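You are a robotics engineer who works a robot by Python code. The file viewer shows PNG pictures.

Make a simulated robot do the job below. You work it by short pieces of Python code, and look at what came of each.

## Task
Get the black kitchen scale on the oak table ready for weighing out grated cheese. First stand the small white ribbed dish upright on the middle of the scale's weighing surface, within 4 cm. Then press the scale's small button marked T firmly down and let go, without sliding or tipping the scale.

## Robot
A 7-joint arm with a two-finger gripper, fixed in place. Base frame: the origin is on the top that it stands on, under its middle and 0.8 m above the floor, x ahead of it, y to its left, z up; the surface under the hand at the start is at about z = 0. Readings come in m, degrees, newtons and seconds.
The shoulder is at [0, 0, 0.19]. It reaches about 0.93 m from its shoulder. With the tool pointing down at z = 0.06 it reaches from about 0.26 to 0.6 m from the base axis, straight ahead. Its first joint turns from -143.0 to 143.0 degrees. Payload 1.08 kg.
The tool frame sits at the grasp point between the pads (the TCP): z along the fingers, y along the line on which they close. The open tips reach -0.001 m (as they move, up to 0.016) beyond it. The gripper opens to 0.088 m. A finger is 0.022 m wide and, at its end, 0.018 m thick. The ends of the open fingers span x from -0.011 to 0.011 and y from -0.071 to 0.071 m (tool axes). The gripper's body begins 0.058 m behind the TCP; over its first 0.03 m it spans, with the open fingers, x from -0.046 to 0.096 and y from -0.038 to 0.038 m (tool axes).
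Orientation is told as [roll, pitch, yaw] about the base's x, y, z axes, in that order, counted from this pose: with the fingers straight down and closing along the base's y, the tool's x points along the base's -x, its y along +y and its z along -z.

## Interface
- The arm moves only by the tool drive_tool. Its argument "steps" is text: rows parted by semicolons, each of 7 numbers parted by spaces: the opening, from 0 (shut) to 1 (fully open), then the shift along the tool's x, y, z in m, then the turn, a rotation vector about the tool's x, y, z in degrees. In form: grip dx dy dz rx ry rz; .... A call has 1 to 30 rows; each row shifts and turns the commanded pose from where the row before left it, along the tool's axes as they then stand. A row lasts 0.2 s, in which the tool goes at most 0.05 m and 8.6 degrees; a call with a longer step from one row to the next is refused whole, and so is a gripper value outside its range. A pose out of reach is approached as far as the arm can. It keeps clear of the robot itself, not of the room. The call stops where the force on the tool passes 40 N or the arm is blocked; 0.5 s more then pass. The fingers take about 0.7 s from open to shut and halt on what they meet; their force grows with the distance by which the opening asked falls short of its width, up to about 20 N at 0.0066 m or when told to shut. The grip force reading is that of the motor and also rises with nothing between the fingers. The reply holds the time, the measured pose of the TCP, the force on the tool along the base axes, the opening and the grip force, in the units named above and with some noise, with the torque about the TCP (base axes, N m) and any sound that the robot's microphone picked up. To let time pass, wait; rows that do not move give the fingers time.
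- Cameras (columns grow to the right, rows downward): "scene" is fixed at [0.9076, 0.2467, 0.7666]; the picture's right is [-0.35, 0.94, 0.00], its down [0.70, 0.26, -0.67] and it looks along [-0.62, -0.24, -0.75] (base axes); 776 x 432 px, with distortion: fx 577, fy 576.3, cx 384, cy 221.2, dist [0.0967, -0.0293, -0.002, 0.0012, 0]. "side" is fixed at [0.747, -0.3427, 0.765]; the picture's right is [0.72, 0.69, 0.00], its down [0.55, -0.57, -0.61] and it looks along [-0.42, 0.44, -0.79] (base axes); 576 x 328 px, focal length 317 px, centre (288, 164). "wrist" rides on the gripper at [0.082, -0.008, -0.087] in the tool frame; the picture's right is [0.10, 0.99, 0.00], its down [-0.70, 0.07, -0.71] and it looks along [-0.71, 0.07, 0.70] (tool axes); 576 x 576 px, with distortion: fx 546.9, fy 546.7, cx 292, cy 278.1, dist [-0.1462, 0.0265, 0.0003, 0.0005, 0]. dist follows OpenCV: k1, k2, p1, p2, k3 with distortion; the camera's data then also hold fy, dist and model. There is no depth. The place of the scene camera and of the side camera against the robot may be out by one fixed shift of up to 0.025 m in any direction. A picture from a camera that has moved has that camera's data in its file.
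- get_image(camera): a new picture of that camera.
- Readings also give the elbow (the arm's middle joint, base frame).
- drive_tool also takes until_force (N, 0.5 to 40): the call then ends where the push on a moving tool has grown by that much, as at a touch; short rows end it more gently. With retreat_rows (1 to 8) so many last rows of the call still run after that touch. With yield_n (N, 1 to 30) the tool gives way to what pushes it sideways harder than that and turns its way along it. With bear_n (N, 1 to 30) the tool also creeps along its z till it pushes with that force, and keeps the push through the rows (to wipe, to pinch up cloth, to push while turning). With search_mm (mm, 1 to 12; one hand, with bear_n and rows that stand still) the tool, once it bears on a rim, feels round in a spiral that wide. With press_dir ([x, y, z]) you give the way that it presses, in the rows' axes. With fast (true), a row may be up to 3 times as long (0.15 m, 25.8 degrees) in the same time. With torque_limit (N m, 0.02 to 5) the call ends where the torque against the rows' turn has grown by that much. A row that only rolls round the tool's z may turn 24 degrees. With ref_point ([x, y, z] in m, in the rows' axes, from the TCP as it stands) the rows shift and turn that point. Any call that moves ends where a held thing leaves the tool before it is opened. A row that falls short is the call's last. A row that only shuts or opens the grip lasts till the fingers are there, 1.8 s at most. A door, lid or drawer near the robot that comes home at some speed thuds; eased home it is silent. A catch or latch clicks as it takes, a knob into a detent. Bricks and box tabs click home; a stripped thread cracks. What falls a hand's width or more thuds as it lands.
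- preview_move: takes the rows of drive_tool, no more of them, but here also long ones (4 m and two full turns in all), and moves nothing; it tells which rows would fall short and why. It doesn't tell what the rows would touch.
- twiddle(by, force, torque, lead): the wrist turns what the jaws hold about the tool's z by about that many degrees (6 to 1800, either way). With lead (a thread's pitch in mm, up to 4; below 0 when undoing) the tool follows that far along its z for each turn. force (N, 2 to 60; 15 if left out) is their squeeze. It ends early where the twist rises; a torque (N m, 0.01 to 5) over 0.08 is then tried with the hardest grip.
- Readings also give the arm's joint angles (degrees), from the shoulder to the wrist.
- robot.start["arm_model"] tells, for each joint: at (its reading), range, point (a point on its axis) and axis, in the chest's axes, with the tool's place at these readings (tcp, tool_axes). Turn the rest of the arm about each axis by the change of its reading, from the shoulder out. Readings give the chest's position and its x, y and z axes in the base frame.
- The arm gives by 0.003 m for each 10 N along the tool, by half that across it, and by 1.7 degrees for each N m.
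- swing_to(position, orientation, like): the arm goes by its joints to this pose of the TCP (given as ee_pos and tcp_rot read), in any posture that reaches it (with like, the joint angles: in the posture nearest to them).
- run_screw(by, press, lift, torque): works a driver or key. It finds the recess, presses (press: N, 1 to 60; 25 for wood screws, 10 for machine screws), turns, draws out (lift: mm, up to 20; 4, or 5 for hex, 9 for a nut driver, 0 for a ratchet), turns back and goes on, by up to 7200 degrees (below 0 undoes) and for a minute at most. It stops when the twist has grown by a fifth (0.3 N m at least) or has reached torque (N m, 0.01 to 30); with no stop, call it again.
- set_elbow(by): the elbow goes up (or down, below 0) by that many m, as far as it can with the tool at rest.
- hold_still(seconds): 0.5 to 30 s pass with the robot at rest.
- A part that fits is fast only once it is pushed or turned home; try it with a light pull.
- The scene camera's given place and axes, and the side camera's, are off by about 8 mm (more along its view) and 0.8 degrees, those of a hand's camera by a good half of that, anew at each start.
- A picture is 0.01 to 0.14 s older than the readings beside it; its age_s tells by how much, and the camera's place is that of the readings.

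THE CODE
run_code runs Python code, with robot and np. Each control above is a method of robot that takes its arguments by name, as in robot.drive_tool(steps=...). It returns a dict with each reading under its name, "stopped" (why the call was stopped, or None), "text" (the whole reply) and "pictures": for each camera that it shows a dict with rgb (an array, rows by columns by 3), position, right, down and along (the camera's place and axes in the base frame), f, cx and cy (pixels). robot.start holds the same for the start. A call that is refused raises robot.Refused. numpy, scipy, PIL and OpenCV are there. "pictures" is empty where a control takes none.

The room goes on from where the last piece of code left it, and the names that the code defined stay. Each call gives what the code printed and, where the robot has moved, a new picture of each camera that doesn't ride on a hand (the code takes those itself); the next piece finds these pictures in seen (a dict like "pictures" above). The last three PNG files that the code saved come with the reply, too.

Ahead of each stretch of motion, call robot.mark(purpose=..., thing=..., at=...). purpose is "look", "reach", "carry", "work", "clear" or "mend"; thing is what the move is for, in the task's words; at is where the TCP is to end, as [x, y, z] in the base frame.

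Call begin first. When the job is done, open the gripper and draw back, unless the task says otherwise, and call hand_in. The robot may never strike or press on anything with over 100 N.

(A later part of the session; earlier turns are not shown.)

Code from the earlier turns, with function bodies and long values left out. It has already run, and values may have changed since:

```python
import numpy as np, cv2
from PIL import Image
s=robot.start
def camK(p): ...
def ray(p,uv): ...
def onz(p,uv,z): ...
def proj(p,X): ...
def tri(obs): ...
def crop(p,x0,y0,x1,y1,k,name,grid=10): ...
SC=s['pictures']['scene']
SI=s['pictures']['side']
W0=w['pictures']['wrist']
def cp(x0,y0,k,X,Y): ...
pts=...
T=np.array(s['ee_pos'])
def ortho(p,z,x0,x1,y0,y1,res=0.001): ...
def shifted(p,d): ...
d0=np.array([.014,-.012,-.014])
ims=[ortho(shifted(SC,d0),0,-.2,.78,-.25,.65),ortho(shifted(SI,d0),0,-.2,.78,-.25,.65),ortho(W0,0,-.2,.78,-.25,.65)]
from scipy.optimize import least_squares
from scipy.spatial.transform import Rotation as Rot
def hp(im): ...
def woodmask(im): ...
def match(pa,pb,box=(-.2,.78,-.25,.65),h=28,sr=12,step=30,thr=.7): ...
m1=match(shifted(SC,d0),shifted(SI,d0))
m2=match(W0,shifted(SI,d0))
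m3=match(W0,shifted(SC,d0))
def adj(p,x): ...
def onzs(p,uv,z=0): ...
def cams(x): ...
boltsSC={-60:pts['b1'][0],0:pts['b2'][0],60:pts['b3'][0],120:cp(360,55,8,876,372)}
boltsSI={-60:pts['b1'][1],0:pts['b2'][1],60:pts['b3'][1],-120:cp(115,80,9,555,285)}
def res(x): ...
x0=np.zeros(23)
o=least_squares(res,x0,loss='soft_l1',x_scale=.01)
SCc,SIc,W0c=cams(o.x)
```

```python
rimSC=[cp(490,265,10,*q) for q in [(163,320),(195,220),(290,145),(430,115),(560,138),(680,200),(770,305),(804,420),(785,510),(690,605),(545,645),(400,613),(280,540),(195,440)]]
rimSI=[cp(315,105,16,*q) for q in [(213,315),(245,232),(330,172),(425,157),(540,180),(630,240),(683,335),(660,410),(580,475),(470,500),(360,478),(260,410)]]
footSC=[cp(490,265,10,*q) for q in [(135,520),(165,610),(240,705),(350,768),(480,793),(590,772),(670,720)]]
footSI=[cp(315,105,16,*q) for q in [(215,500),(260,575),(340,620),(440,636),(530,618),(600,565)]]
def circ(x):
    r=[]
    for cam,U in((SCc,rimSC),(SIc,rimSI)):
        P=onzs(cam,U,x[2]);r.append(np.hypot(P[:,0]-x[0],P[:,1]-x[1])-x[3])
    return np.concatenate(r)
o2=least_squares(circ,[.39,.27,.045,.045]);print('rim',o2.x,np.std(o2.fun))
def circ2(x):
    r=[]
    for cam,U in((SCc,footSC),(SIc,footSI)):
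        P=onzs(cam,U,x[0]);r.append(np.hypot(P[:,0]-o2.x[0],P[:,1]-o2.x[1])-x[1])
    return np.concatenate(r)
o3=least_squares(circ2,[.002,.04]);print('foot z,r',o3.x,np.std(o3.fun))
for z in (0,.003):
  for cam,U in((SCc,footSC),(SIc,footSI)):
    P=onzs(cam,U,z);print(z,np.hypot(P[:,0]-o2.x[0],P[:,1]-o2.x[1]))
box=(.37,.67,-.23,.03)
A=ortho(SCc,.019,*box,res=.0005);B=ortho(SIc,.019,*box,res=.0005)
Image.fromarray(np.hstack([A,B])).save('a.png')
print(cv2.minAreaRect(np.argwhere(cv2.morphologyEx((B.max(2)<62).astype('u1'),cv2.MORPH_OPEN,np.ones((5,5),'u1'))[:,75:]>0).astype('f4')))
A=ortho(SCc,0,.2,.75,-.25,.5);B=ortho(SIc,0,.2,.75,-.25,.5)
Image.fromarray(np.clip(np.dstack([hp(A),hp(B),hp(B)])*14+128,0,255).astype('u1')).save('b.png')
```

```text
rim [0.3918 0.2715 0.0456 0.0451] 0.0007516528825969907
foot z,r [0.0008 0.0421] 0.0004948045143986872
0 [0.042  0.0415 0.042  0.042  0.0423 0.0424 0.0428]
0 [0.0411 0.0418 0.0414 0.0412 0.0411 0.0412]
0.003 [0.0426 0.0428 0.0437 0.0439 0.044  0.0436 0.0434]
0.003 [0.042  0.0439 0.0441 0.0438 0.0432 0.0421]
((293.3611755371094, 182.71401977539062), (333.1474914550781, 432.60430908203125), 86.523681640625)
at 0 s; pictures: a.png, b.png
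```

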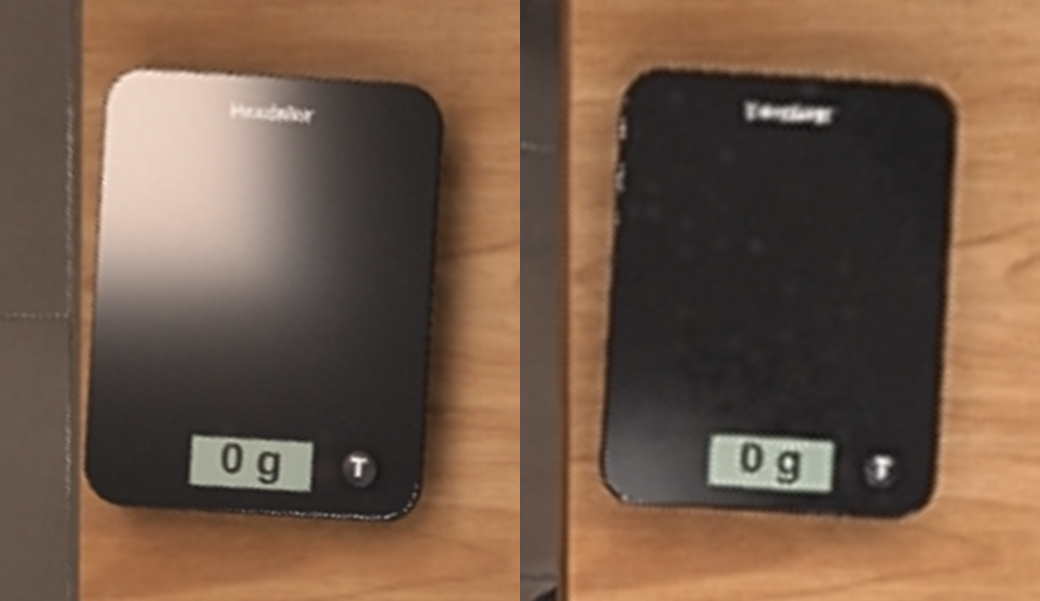

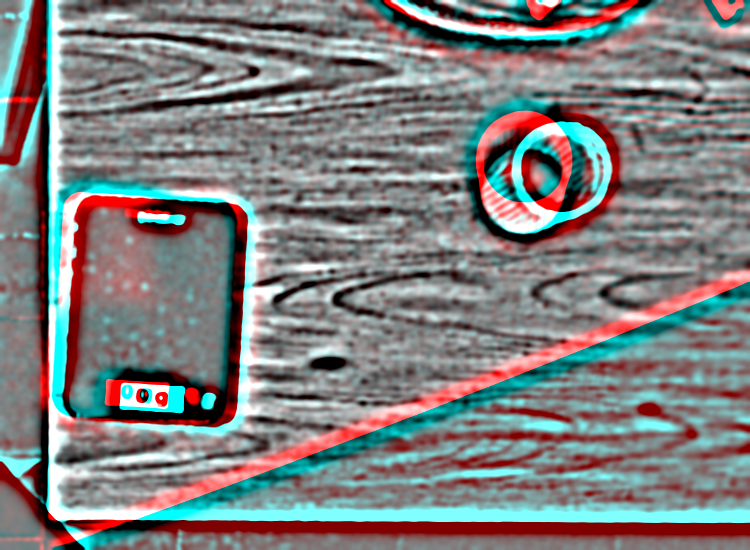

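```python
R0=np.diag([-1.,1,-1])
def Rof(rpy): return Rot.from_euler('xyz',rpy,degrees=True).as_matrix()@R0
def rows_from(p0,R0_,poses):
    out=[];p=np.array(p0,float);R=R0_
    for g,q,Q in poses:
        d=R.T@(np.array(q)-p);rv=Rot.from_matrix(R.T@Q).as_rotvec(degrees=True)
        out.append('%.3f %.5f %.5f %.5f %.3f %.3f %.3f'%(g,*d,*rv));p=np.array(q,float);R=Q
    return '; '.join(out)
flSC=[cp(490,265,10,*q) for q in [(215,360),(290,322),(400,312),(500,328),(590,375),(660,450),(700,540)]]
flSI=[cp(315,105,16,*q) for q in [(270,375),(330,337),(410,325),(500,340),(570,370),(610,410)]]
def circ3(x):
    return np.concatenate([np.hypot(*(onzs(cam,U,x[0])[:,:2]-o2.x[:2]).T)-x[1] for cam,U in((SCc,flSC),(SIc,flSI))])
o4=least_squares(circ3,[.005,.035]);print('floor z,r',o4.x,np.std(o4.fun))
print('grater top',tri([(SCc,(619,94)),(SIc,(294,33))]))
P0=np.array(s['ee_pos']);Rs=Rof(s['tcp_rot'])
seq=[(.45,[.392,.314,.095],Rof([-4,0,0])),(.45,[.392,.313,.034],Rof([-4,0,0])),(.45,[.41,.27,.11],Rof([-4,0,0])),(.45,[.507,-.058,.11],Rof([-4,0,0])),(.45,[.507,-.058,.053],Rof([-4,0,0])),(.45,[.51,-.058,.11],Rof([-4,0,0])),(0,[.604,-.05,.08],Rof([0,0,0])),(0,[.604,-.05,.03],Rof([0,0,0]))]
print(robot.preview_move(steps=rows_from(P0,Rs,seq))['text'])
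```

```text
floor z,r [0.0067 0.0383] 0.0017257605485545455
grater top (array([0.1577, 0.2971, 0.2482]), [np.float64(0.0013287233876359268), np.float64(0.0013287233876358225)])
would fall short: row 8 (row 8: the arm can't take that pose from this posture; short by 0.039 m and 0.0 degrees; no clear posture reaches the last pose from here; it does with the tool turned by [11.0, -11.0, 0.0] degrees about the base axes)
at 0 s; pictures: scene, side
```

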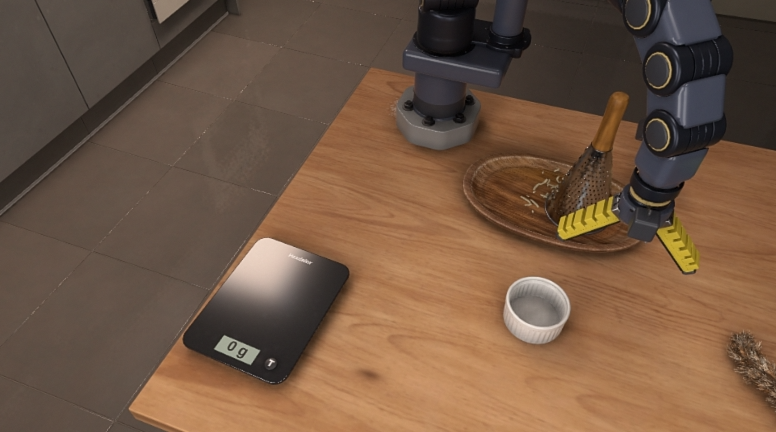

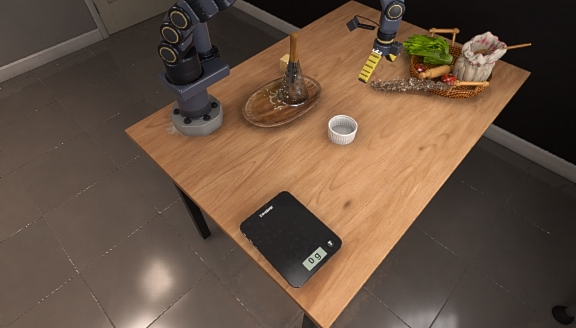

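```python
for pit in (-5,-8,-10,-12,-15,-20):
  for z in (.03,.02):
    Q=Rof([0,pit,0]);tz=Q[:,2]
    tip=np.array([.604,-.05,z-.016]);p=tip-.016*tz
    sq=seq[:6]+[(0,p+[0,0,.05],Q),(0,p,Q)]
    print(pit,z,tz,robot.preview_move(steps=rows_from(P0,Rs,sq))['text'][:170])
```

```text
-5 0.03 [ 0.0872  0.     -0.9962] every row is in reach
-5 0.02 [ 0.0872  0.     -0.9962] every row is in reach
-8 0.03 [ 0.1392  0.     -0.9903] every row is in reach
-8 0.02 [ 0.1392  0.     -0.9903] every row is in reach
-10 0.03 [ 0.1736  0.     -0.9848] every row is in reach
-10 0.02 [ 0.1736  0.     -0.9848] every row is in reach
-12 0.03 [ 0.2079  0.     -0.9781] every row is in reach
-12 0.02 [ 0.2079  0.     -0.9781] every row is in reach
-15 0.03 [ 0.2588  0.     -0.9659] every row is in reach
-15 0.02 [ 0.2588  0.     -0.9659] every row is in reach
-20 0.03 [ 0.342   0.     -0.9397] every row is in reach
-20 0.02 [ 0.342   0.     -0.9397] every row is in reach
at 0 s; pictures: scene, side
```

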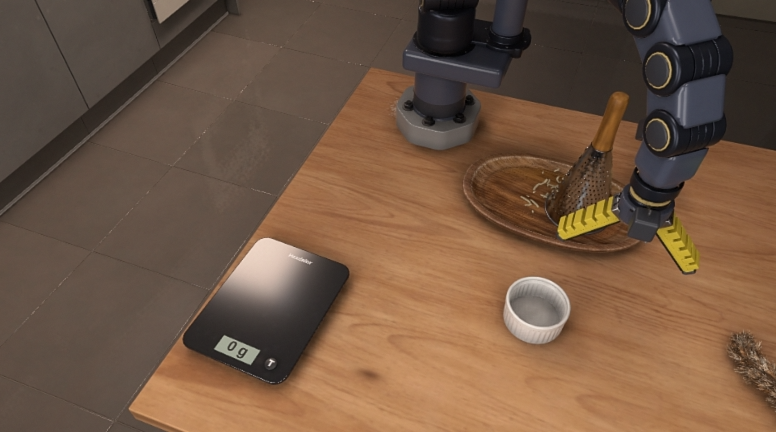

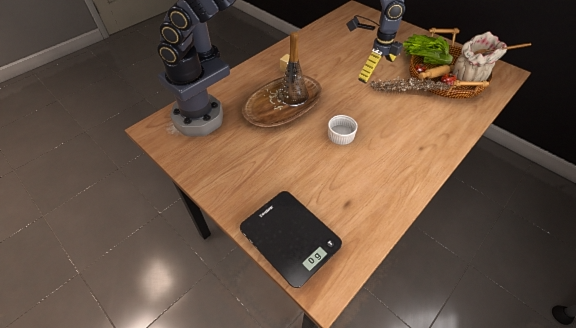

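```python
from scipy.spatial.transform import Slerp
def ease(t): return t*t*(3-2*t)
def bez(C,t):
    C=[np.array(c,float) for c in C]
    while len(C)>1: C=[a+(b-a)*t for a,b in zip(C[:-1],C[1:])]
    return C[0]
def path(C,Ra,Rb,g0,g1,n,gspan=(0,1),rspan=(0,1)):
    ts=np.linspace(0,1,300);Pp=np.array([bez(C,t) for t in ts]);L=np.r_[0,np.cumsum(np.linalg.norm(np.diff(Pp,axis=0),axis=1))]
    sl=Slerp([0,1],Rot.from_matrix([Ra,Rb]));out=[]
    for i in range(1,n+1):
        u=ease(i/n);p=np.array([np.interp(u*L[-1],L,Pp[:,k]) for k in range(3)])
        ug=np.clip((i/n-gspan[0])/(gspan[1]-gspan[0]),0,1);ur=ease(np.clip((i/n-rspan[0])/(rspan[1]-rspan[0]),0,1))
        out.append((g0+(g1-g0)*ug,p,sl(ur).as_matrix()))
    return out
def show(r): print(r['stopped']);print(r['text'])
Rg=Rof([-4,0,0])
pre=np.array([.392,.3165,.095])
robot.mark(purpose='reach',thing='small white ribbed dish',at=[.392,.313,.034])
ps=path([P0,[.395,.32,.16],pre],Rs,Rg,1,.42,7,gspan=(0,.8))
r=robot.drive_tool(steps=rows_from(P0,Rs,ps));show(r)
cmdP,cmdR=pre,Rg
W1=robot.get_image(camera='wrist')['pictures']['wrist']
Image.fromarray(W1['rgb']).resize((1152,1152),Image.LANCZOS).save('a.png')
```

```text
None
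t: 1.9
ee_pos: [0.3933, 0.3188, 0.0928]
tcp_rot: [-3.8, 0.0, 0.0]
wrist_force: [0.4, -0.3, 0.4]
torque: [0.0, 0.02, 0.02]
opening: 0.0389
grasp_force: 3.0
joint angles: [-28.3, 21.3, -9.9, 14.7, 6.9, 19.6, 42.3]
elbow: [0.2856, 0.2395, 0.429]
joints allow a turn about the tool's z of: [130.0, -230.0]
chest position: [0.0001, 0.0001, 0.2756]
chest axes: [[1.0, 0.0, 0.0], [0.0, 1.0, 0.0], [0.0, 0.0, 1.0]]
at 2 s; pictures: scene, side, a.png
```

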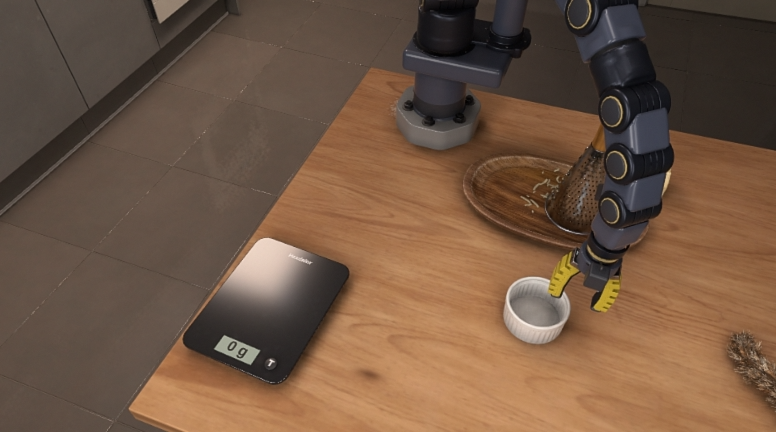

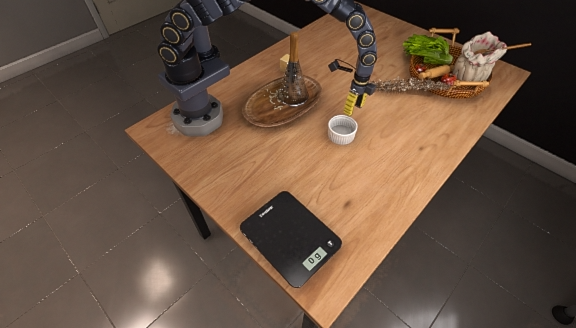

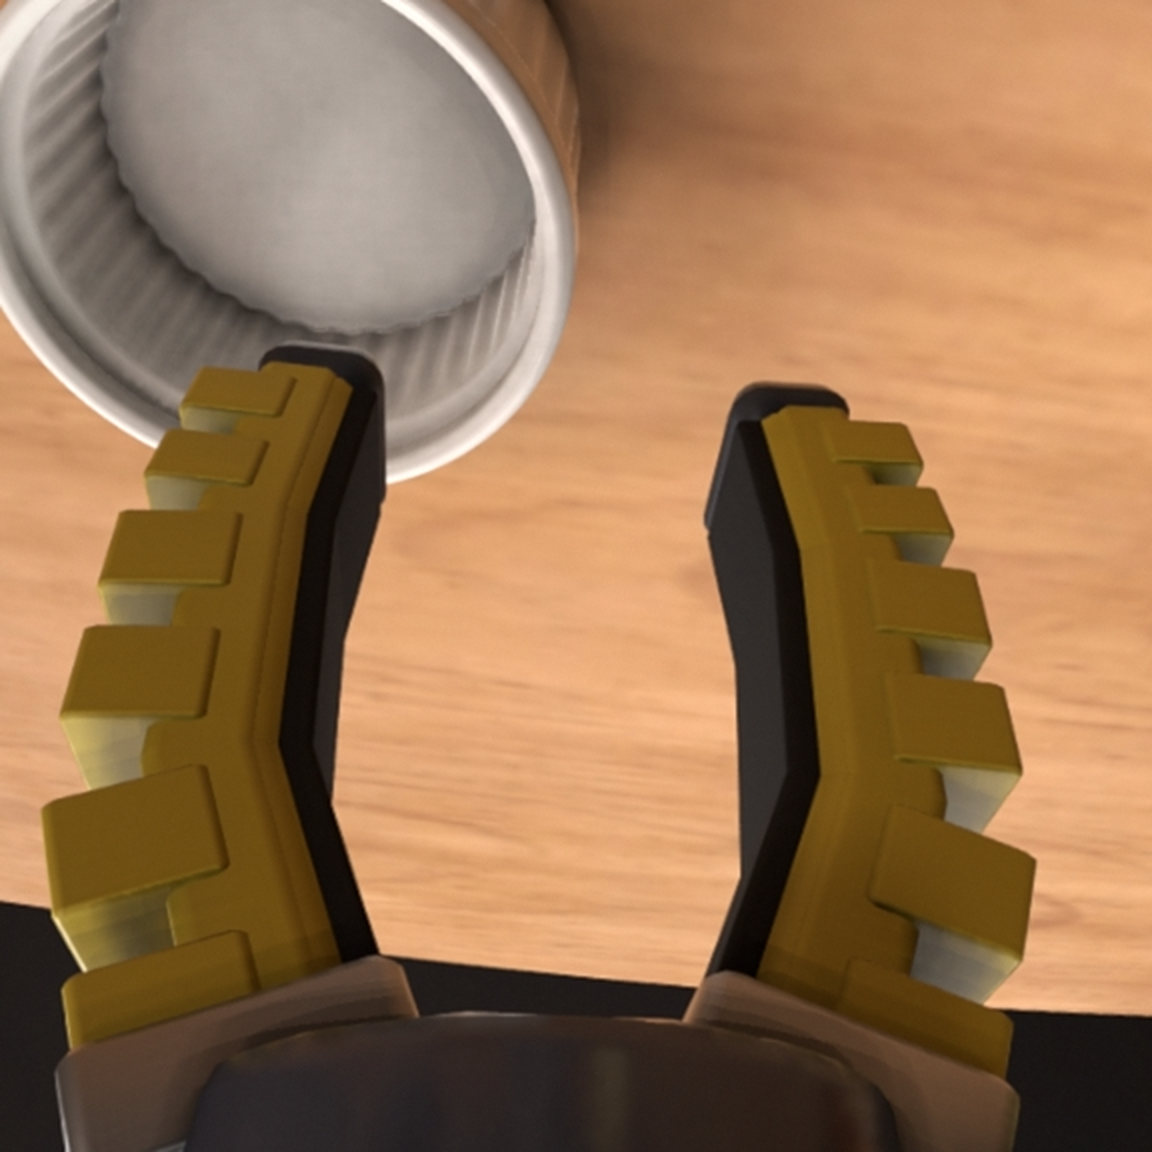

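```python
def toolcam(p,r):
    R=Rof(r['tcp_rot']);q=dict(p);q['position']=R.T@(np.array(p['position'])-np.array(r['ee_pos']))
    for k in('right','down','along'): q[k]=R.T@np.array(p[k])
    return q
def onx(p,uv,x):
    c,v=ray(p,uv); return c+v*(x-c[0])/v[0]
h2=lambda q:(q[0]/2-.5,q[1]/2-.5)
WT=toolcam(W1,r);print(WT['position'])
for nm,L in(('left',[(378,955),(315,745),(335,515),(372,395),(370,360),(265,355)]),('right',[(715,970),(790,770),(775,540),(740,420),(745,390),(845,400)])):
    for q in L: print(nm,onx(WT,h2(q),.010))
rimW=[h2(q) for q in [(440,0),(520,88),(565,180),(576,260),(556,350),(500,428),(420,476),(140,440),(60,380),(0,305)]]
def circw(x,z): 
    P=onzs(W1,rimW,z);return np.hypot(P[:,0]-x[0],P[:,1]-x[1])-x[2]
for z in(.042,.045,.048):
    q=least_squares(circw,[.39,.27,.045],args=(z,));print(z,q.x,np.std(q.fun))
print(r['ee_pos'], robot.get_image(camera='wrist')['text'])
crop(seen['scene'],490,220,650,350,7,'a.png')
```

```text
[ 0.0834 -0.0096 -0.089 ]
left [ 0.01   -0.0165 -0.0564]
left [ 0.01   -0.0236 -0.0391]
left [ 0.01   -0.0261 -0.0126]
left [ 0.01   -0.0251  0.0066]
left [ 0.01   -0.0263  0.013 ]
left [ 0.01   -0.0381  0.0126]
right [ 0.01    0.0072 -0.0564]
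right [ 0.01    0.0149 -0.039 ]
right [ 0.01    0.0171 -0.0118]
right [0.01   0.0155 0.0072]
right [0.01   0.0168 0.0129]
right [0.01   0.0287 0.0128]
0.042 [0.3946 0.2664 0.047 ] 0.00017458819891364742
0.045 [0.3928 0.2674 0.046 ] 0.00017085236013431997
0.048 [0.391  0.2685 0.045 ] 0.0001671165213557347
[0.3933, 0.3188, 0.0928] taken
at 2 s; pictures: a.png
```

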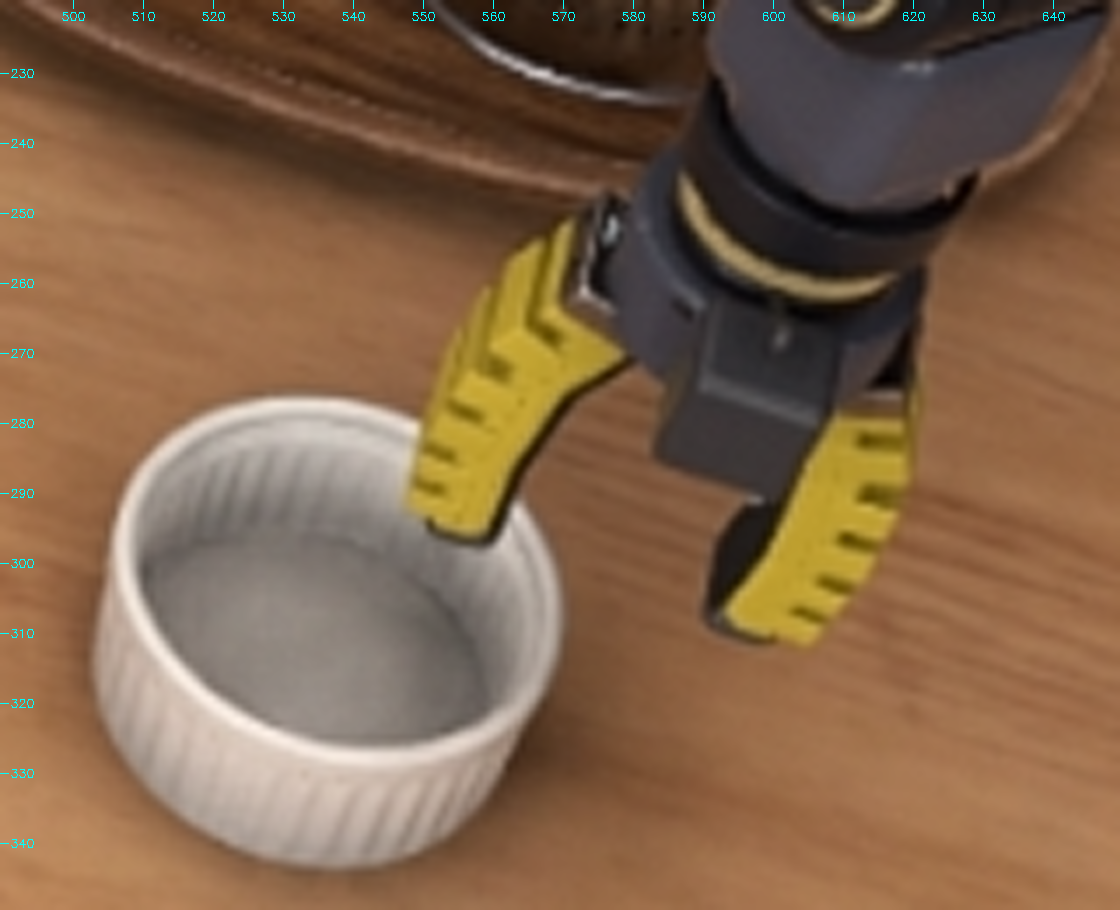

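```python
WT0=toolcam(W0,s)
for q in [(388,480),(470,365),(555,265),(167,470),(60,322),(0,240)]: print(onx(WT0,q,.010))
for lean in (14,18,22):
    Q=Rof([-lean,0,0]);tz=Q[:,2]
    G=np.array([.392,.312,.020])-.014*tz
    off=G-np.array([.392,.2712,0])
    Pl=np.array([.507,-.100,.019])+off
    sq=[(.42,G,Q),(0,G+[0,0,.06],Q),(0,[.46,.13,.12],Q),(0,Pl+[0,0,.05],Q),(0,Pl-[0,0,.01],Q)]
    print(lean,G,Pl,robot.preview_move(steps=rows_from(cmdP,cmdR,sq))['text'])
```

```text
[ 0.01    0.0137 -0.0536]
[ 0.01    0.0307 -0.0325]
[ 0.01    0.0568 -0.0049]
[ 0.01   -0.0173 -0.0536]
[ 0.01   -0.0391 -0.0289]
[ 0.01   -0.0568 -0.0099]
14 [0.392  0.3154 0.0336] [ 0.507  -0.0558  0.0526] every row is in reach
18 [0.392  0.3163 0.0333] [ 0.507  -0.0549  0.0523] every row is in reach
22 [0.392  0.3172 0.033 ] [ 0.507 -0.054  0.052] every row is in reach
at 2 s; pictures: scene, side
```

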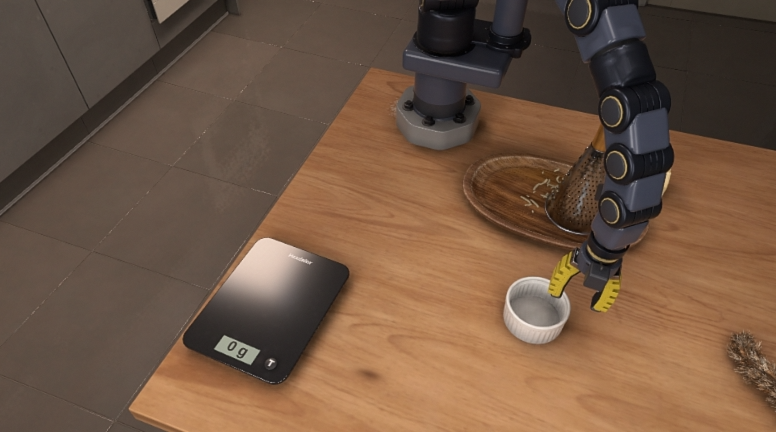

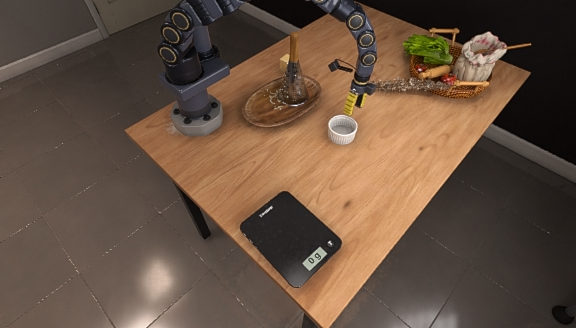

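```python
Rg2=Rof([-20,0,0]);G=np.array([.392,.3118,.020])-.014*Rg2[:,2]
robot.mark(purpose='reach',thing='small white ribbed dish',at=G.round(4).tolist())
ps=path([cmdP,[.392,.322,.06],G],cmdR,Rg2,.42,.33,6,rspan=(0,.85))
ps+=[(.33,G,Rg2),(0,G,Rg2)]
r=robot.drive_tool(steps=rows_from(cmdP,cmdR,ps));show(r)
cmdP,cmdR=G,Rg2
W2=robot.get_image(camera='wrist')['pictures']['wrist']
Image.fromarray(W2['rgb']).resize((1152,1152),Image.LANCZOS).save('a.png')
crop(robot.get_image(camera='scene')['pictures']['scene'],490,230,650,360,7,'b.png')
```

```text
None
t: 4.0
ee_pos: [0.3916, 0.3185, 0.0347]
tcp_rot: [-19.8, 0.2, 0.1]
wrist_force: [-1.3, 1.1, 3.0]
mean force: [-0.38, 0.24, 1.74]
torque: [0.04, 0.04, 0.01]
opening: 0.0
grasp_force: 16.7
joint angles: [-27.3, 28.2, -12.9, 7.3, -9.5, 27.2, 55.3]
elbow: [0.2886, 0.2741, 0.3421]
joints allow a turn about the tool's z of: [120.0, -230.0]
chest position: [0.0001, 0.0001, 0.2756]
chest axes: [[1.0, 0.0, 0.0], [0.0, 1.0, 0.0], [0.0, 0.0, 1.0]]
at 4 s; pictures: scene, side, a.png, b.png
```

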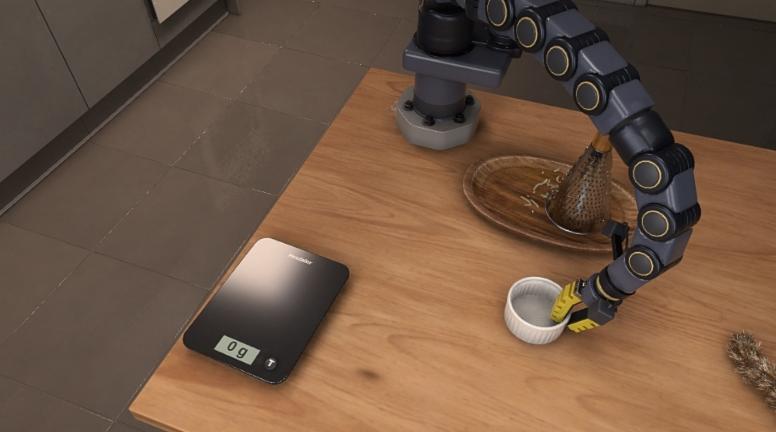

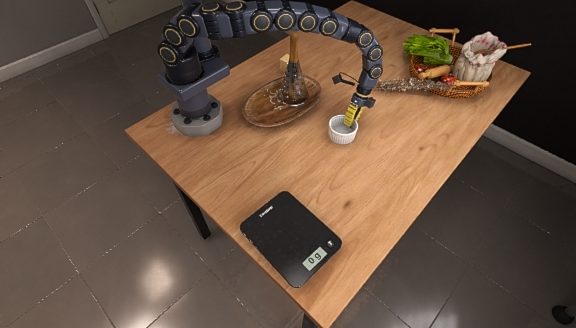

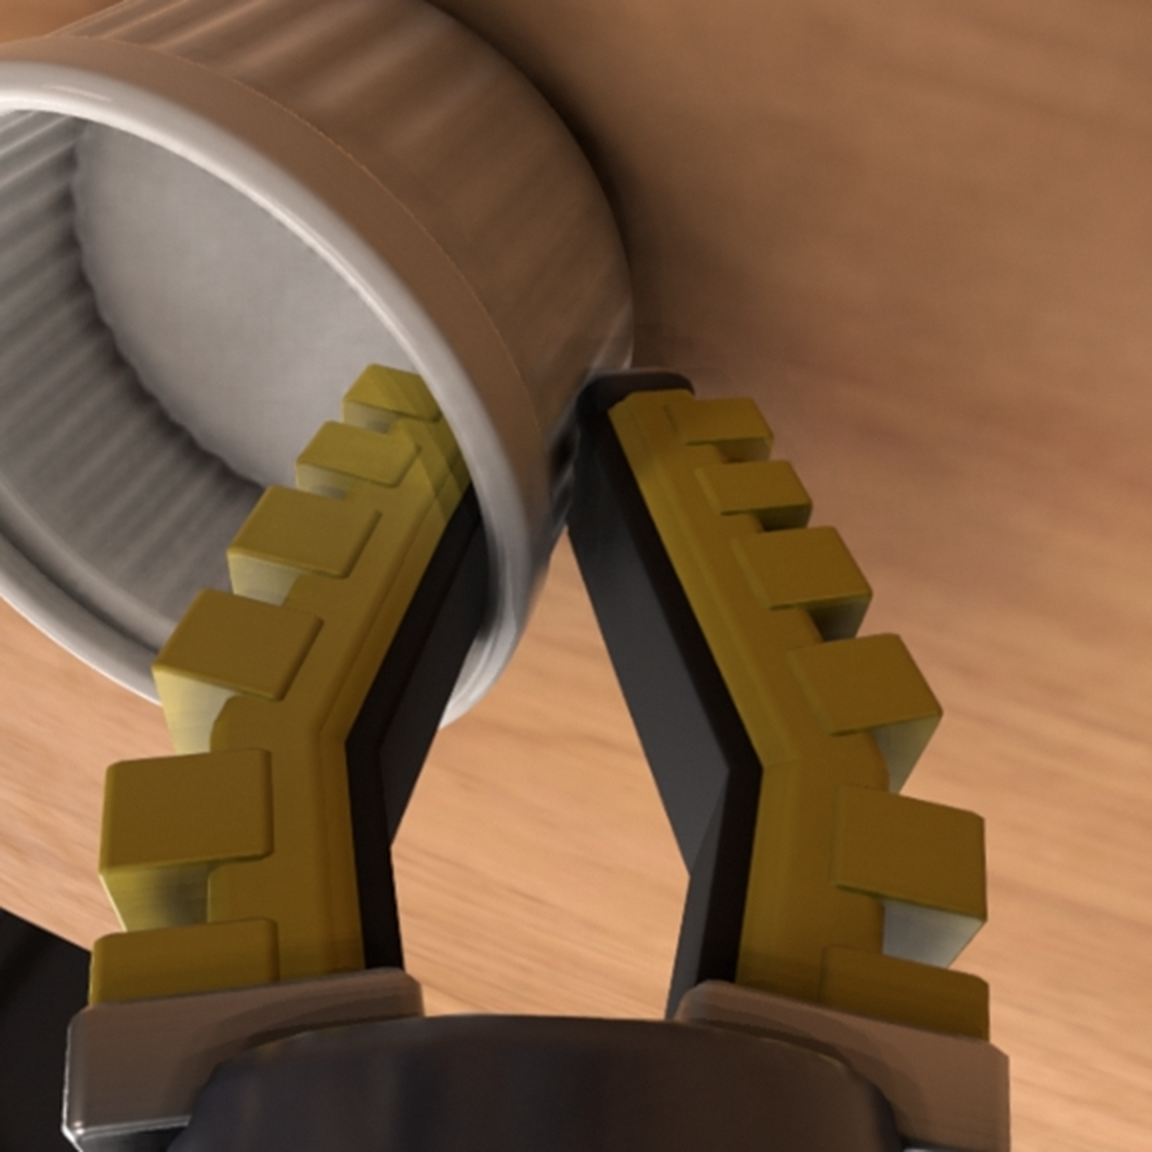

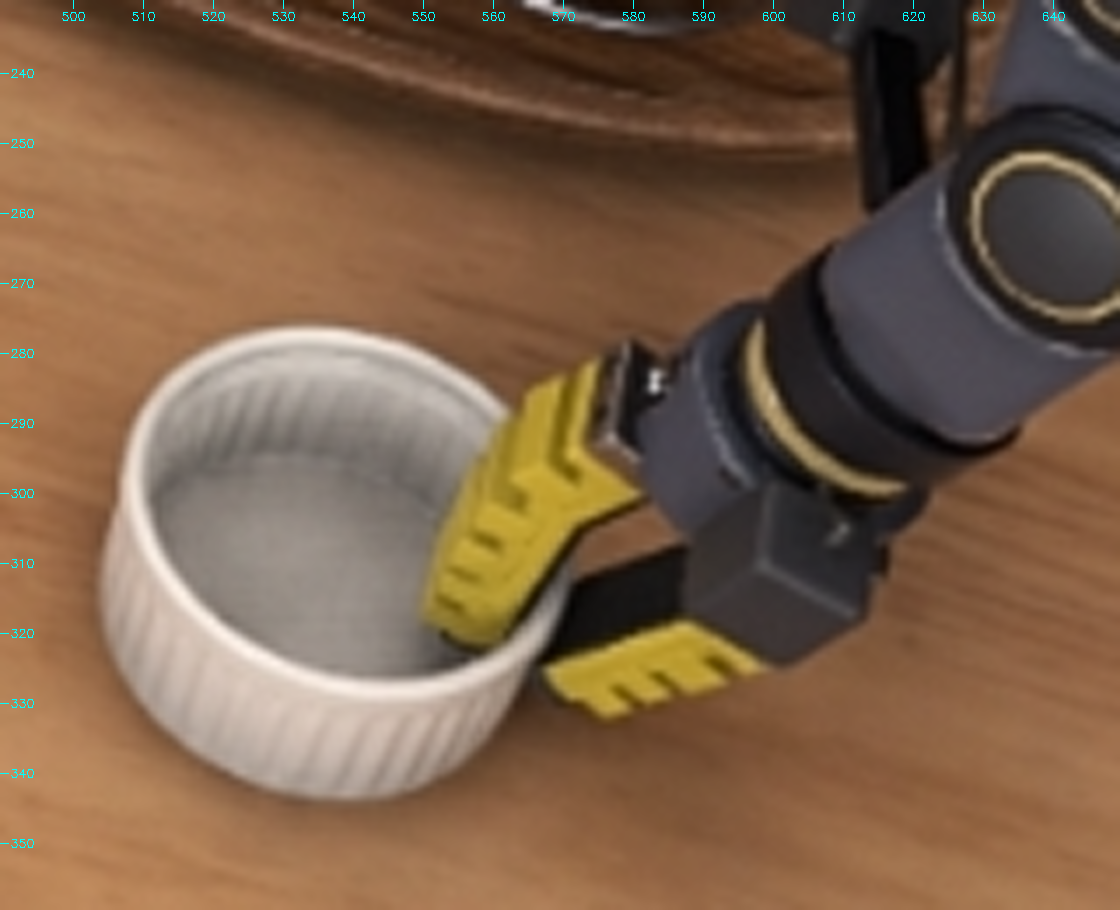

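```python
off=G-np.array([.392,.2725,0])
Pl=np.array([.507,-.100,.019])+off
hov=Pl+[0,0,.025]
robot.mark(purpose='carry',thing='small white ribbed dish',at=Pl.round(4).tolist())
ps=path([G,G+[0,0,.12],Pl+[0,0,.11],hov],Rg2,Rg2,0,0,17)+[(0,hov,Rg2)]*2
r=robot.drive_tool(steps=rows_from(cmdP,cmdR,ps));show(r)
cmdP=hov
W3=robot.get_image(camera='wrist')['pictures']['wrist']
Image.fromarray(W3['rgb']).resize((1152,1152),Image.LANCZOS).save('a.png')
SC3=robot.get_image(camera='scene')['pictures']['scene'];SI3=robot.get_image(camera='side')['pictures']['side']
crop(SC3,170,205,360,395,6,'b.png');crop(SI3,232,173,350,295,9,'c.png')
```

```text
None
t: 7.8
ee_pos: [0.508, -0.0539, 0.0761]
tcp_rot: [-20.1, 0.2, 0.1]
wrist_force: [0.5, 0.3, -1.5]
mean force: [0.0, 0.1, -2.67]
torque: [0.07, 0.02, 0.03]
opening: 0.0
grasp_force: 16.5
joint angles: [0.4, 22.3, -2.9, 15.7, -22.0, 18.0, 18.3]
elbow: [0.3789, 0.0187, 0.4099]
joints allow a turn about the tool's z of: [150.0, -190.0]
chest position: [0.0001, 0.0001, 0.2756]
chest axes: [[1.0, 0.0, 0.0], [0.0, 1.0, 0.0], [0.0, 0.0, 1.0]]
at 8 s; pictures: scene, side, a.png, b.png, c.png
```

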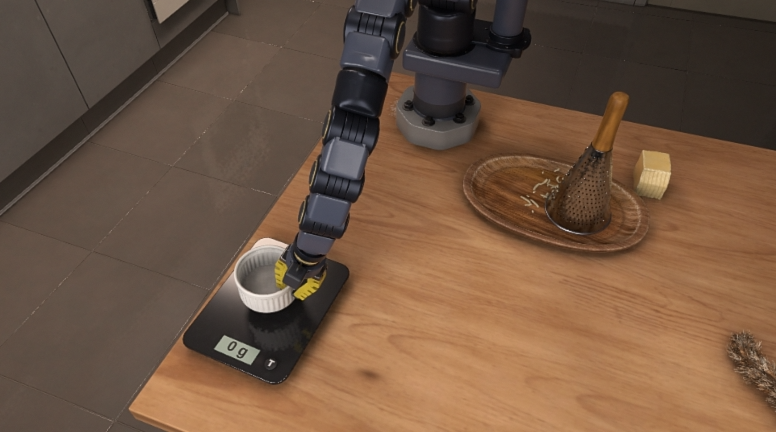

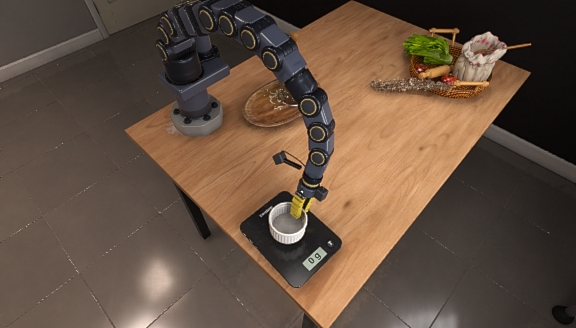

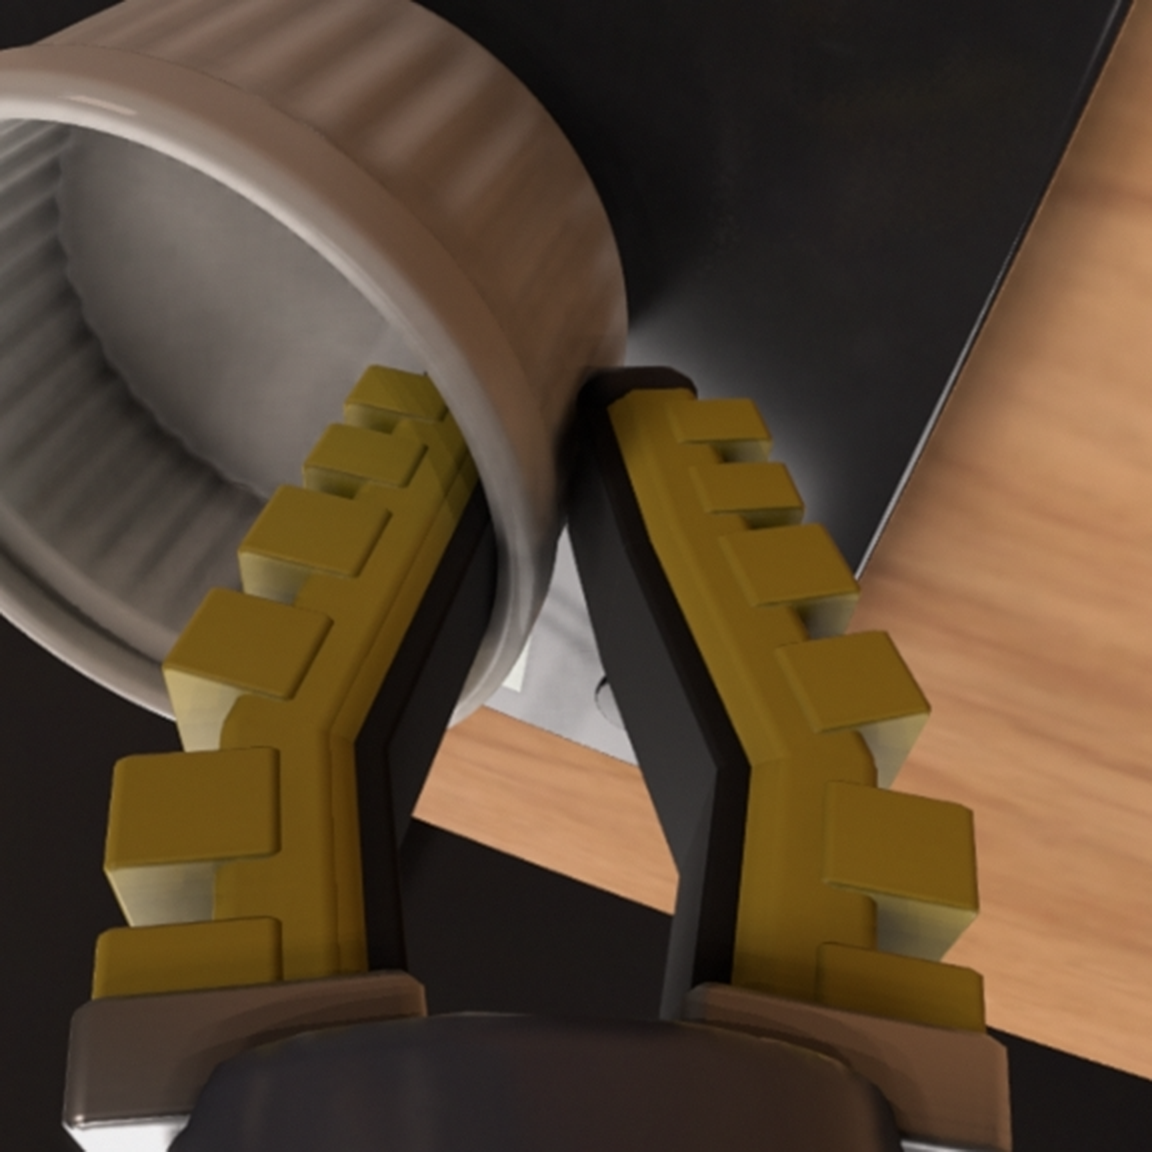

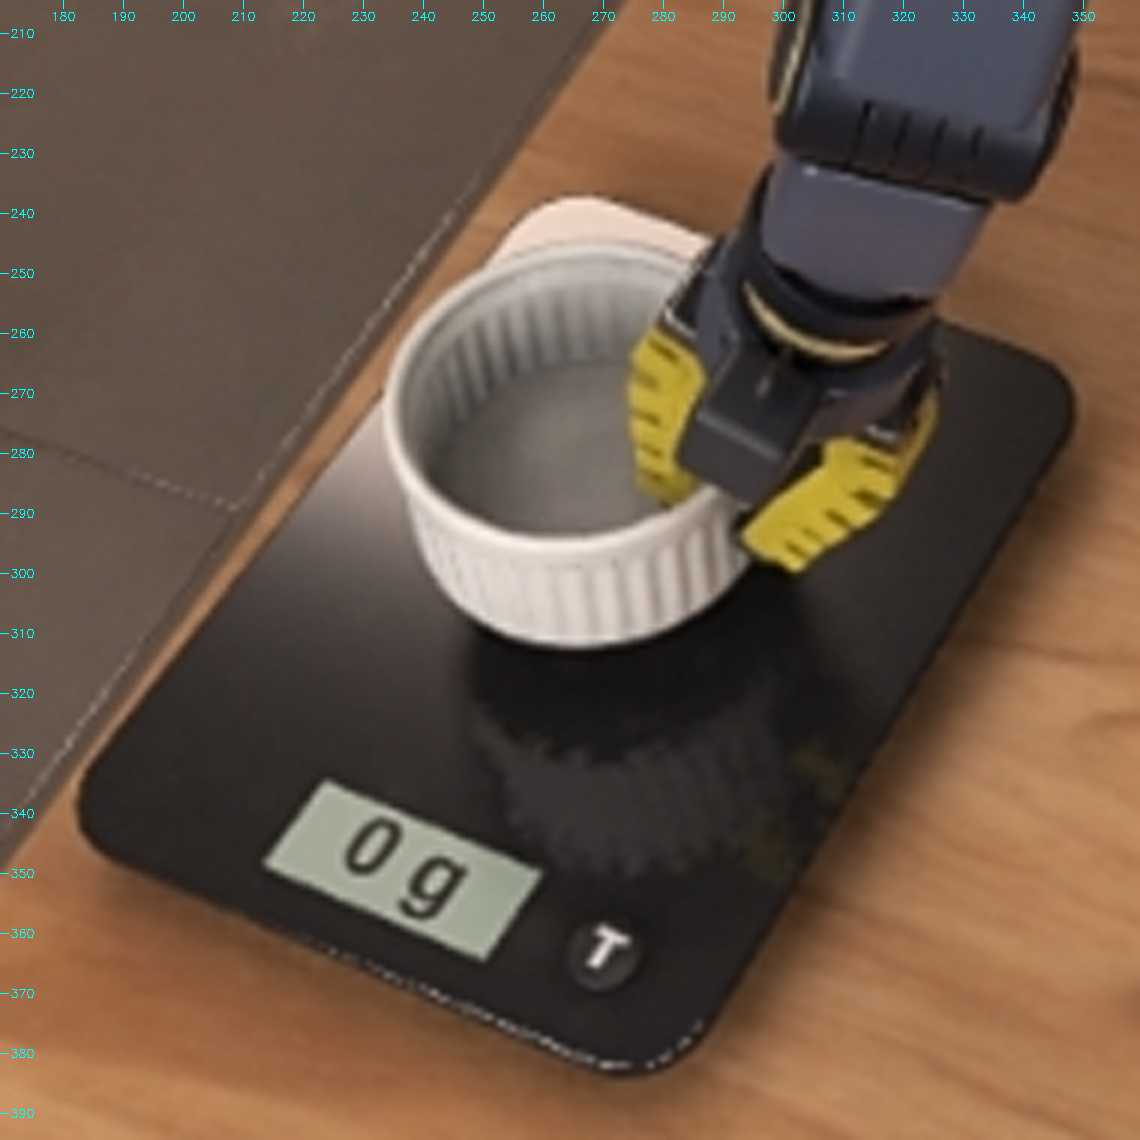

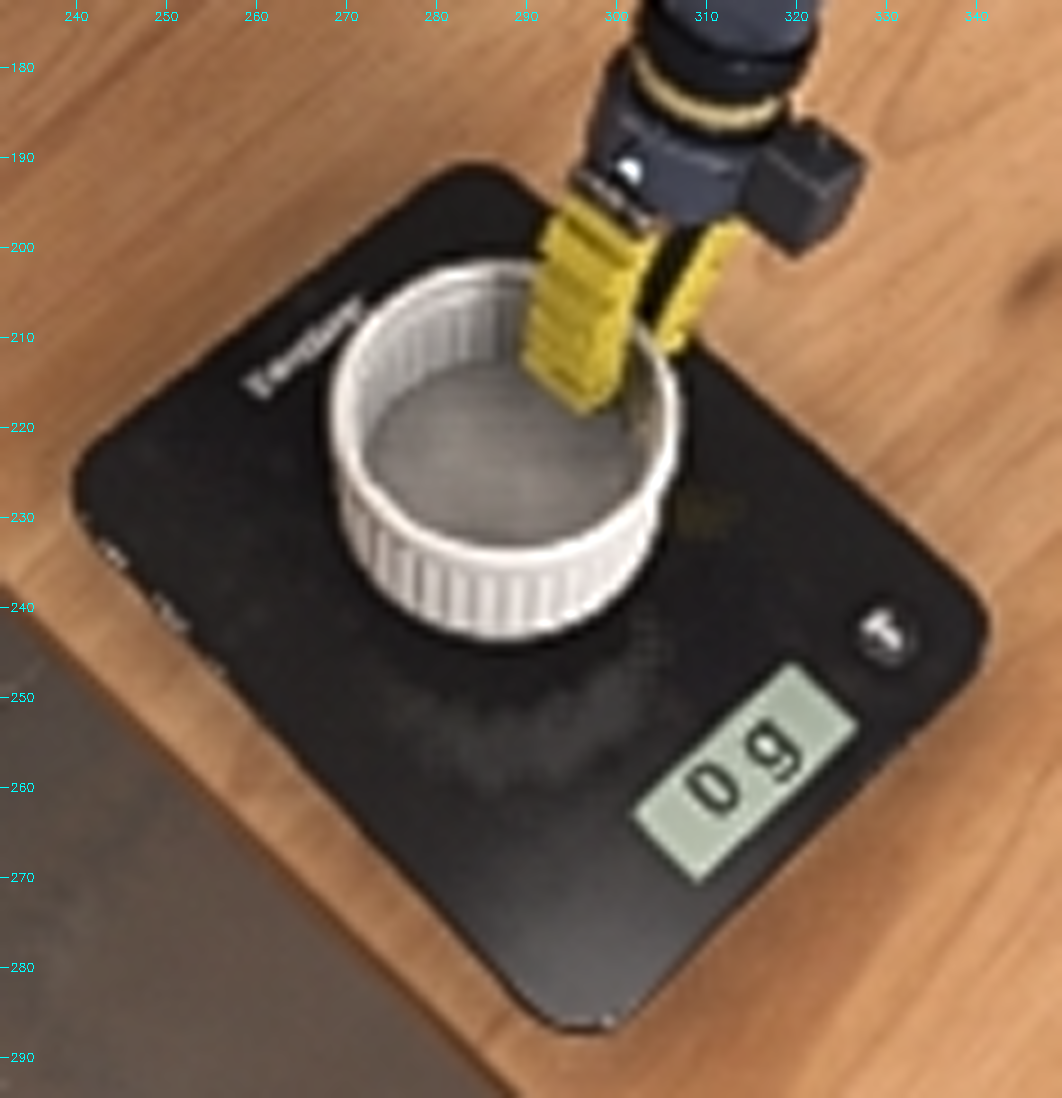

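```python
robot.mark(purpose='carry',thing='small white ribbed dish',at=Pl.round(4).tolist())
dz=np.cumsum([.005,.005,.005,.004,.003,.002,.002,.002])
ps=[(0,hov-[0,0,d],Rg2) for d in dz]
r=robot.drive_tool(steps=rows_from(cmdP,cmdR,ps),until_force=3.5);show(r)
W4=robot.get_image(camera='wrist')['pictures']['wrist']
Image.fromarray(W4['rgb']).save('a.png')
SC3=robot.get_image(camera='scene')['pictures']['scene'];SI3=robot.get_image(camera='side')['pictures']['side']
crop(SC3,170,205,360,395,6,'b.png');crop(SI3,232,173,350,295,9,'c.png')
```

```text
stopped in row 8: the force on the tool changed by as much as was asked; the commanded pose now lies on the row's line, as far along as the tool got
t: 9.9
ee_pos: [0.5083, -0.0554, 0.0538]
tcp_rot: [-20.1, 0.2, 0.1]
wrist_force: [-0.3, 0.6, -2.2]
torque: [0.05, -0.01, -0.01]
opening: 0.0
grasp_force: 16.6
joint angles: [1.0, 23.4, -3.2, 15.5, -22.7, 17.4, 19.6]
elbow: [0.3827, 0.0193, 0.3902]
joints allow a turn about the tool's z of: [150.0, -190.0]
chest position: [0.0001, 0.0001, 0.2756]
chest axes: [[1.0, 0.0, 0.0], [0.0, 1.0, 0.0], [0.0, 0.0, 1.0]]
stopped in row 8: the force on the tool changed by as much as was asked; the commanded pose now lies on the row's line, as far along as the tool got
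at 10 s; pictures: scene, side, a.png, b.png, c.png
```

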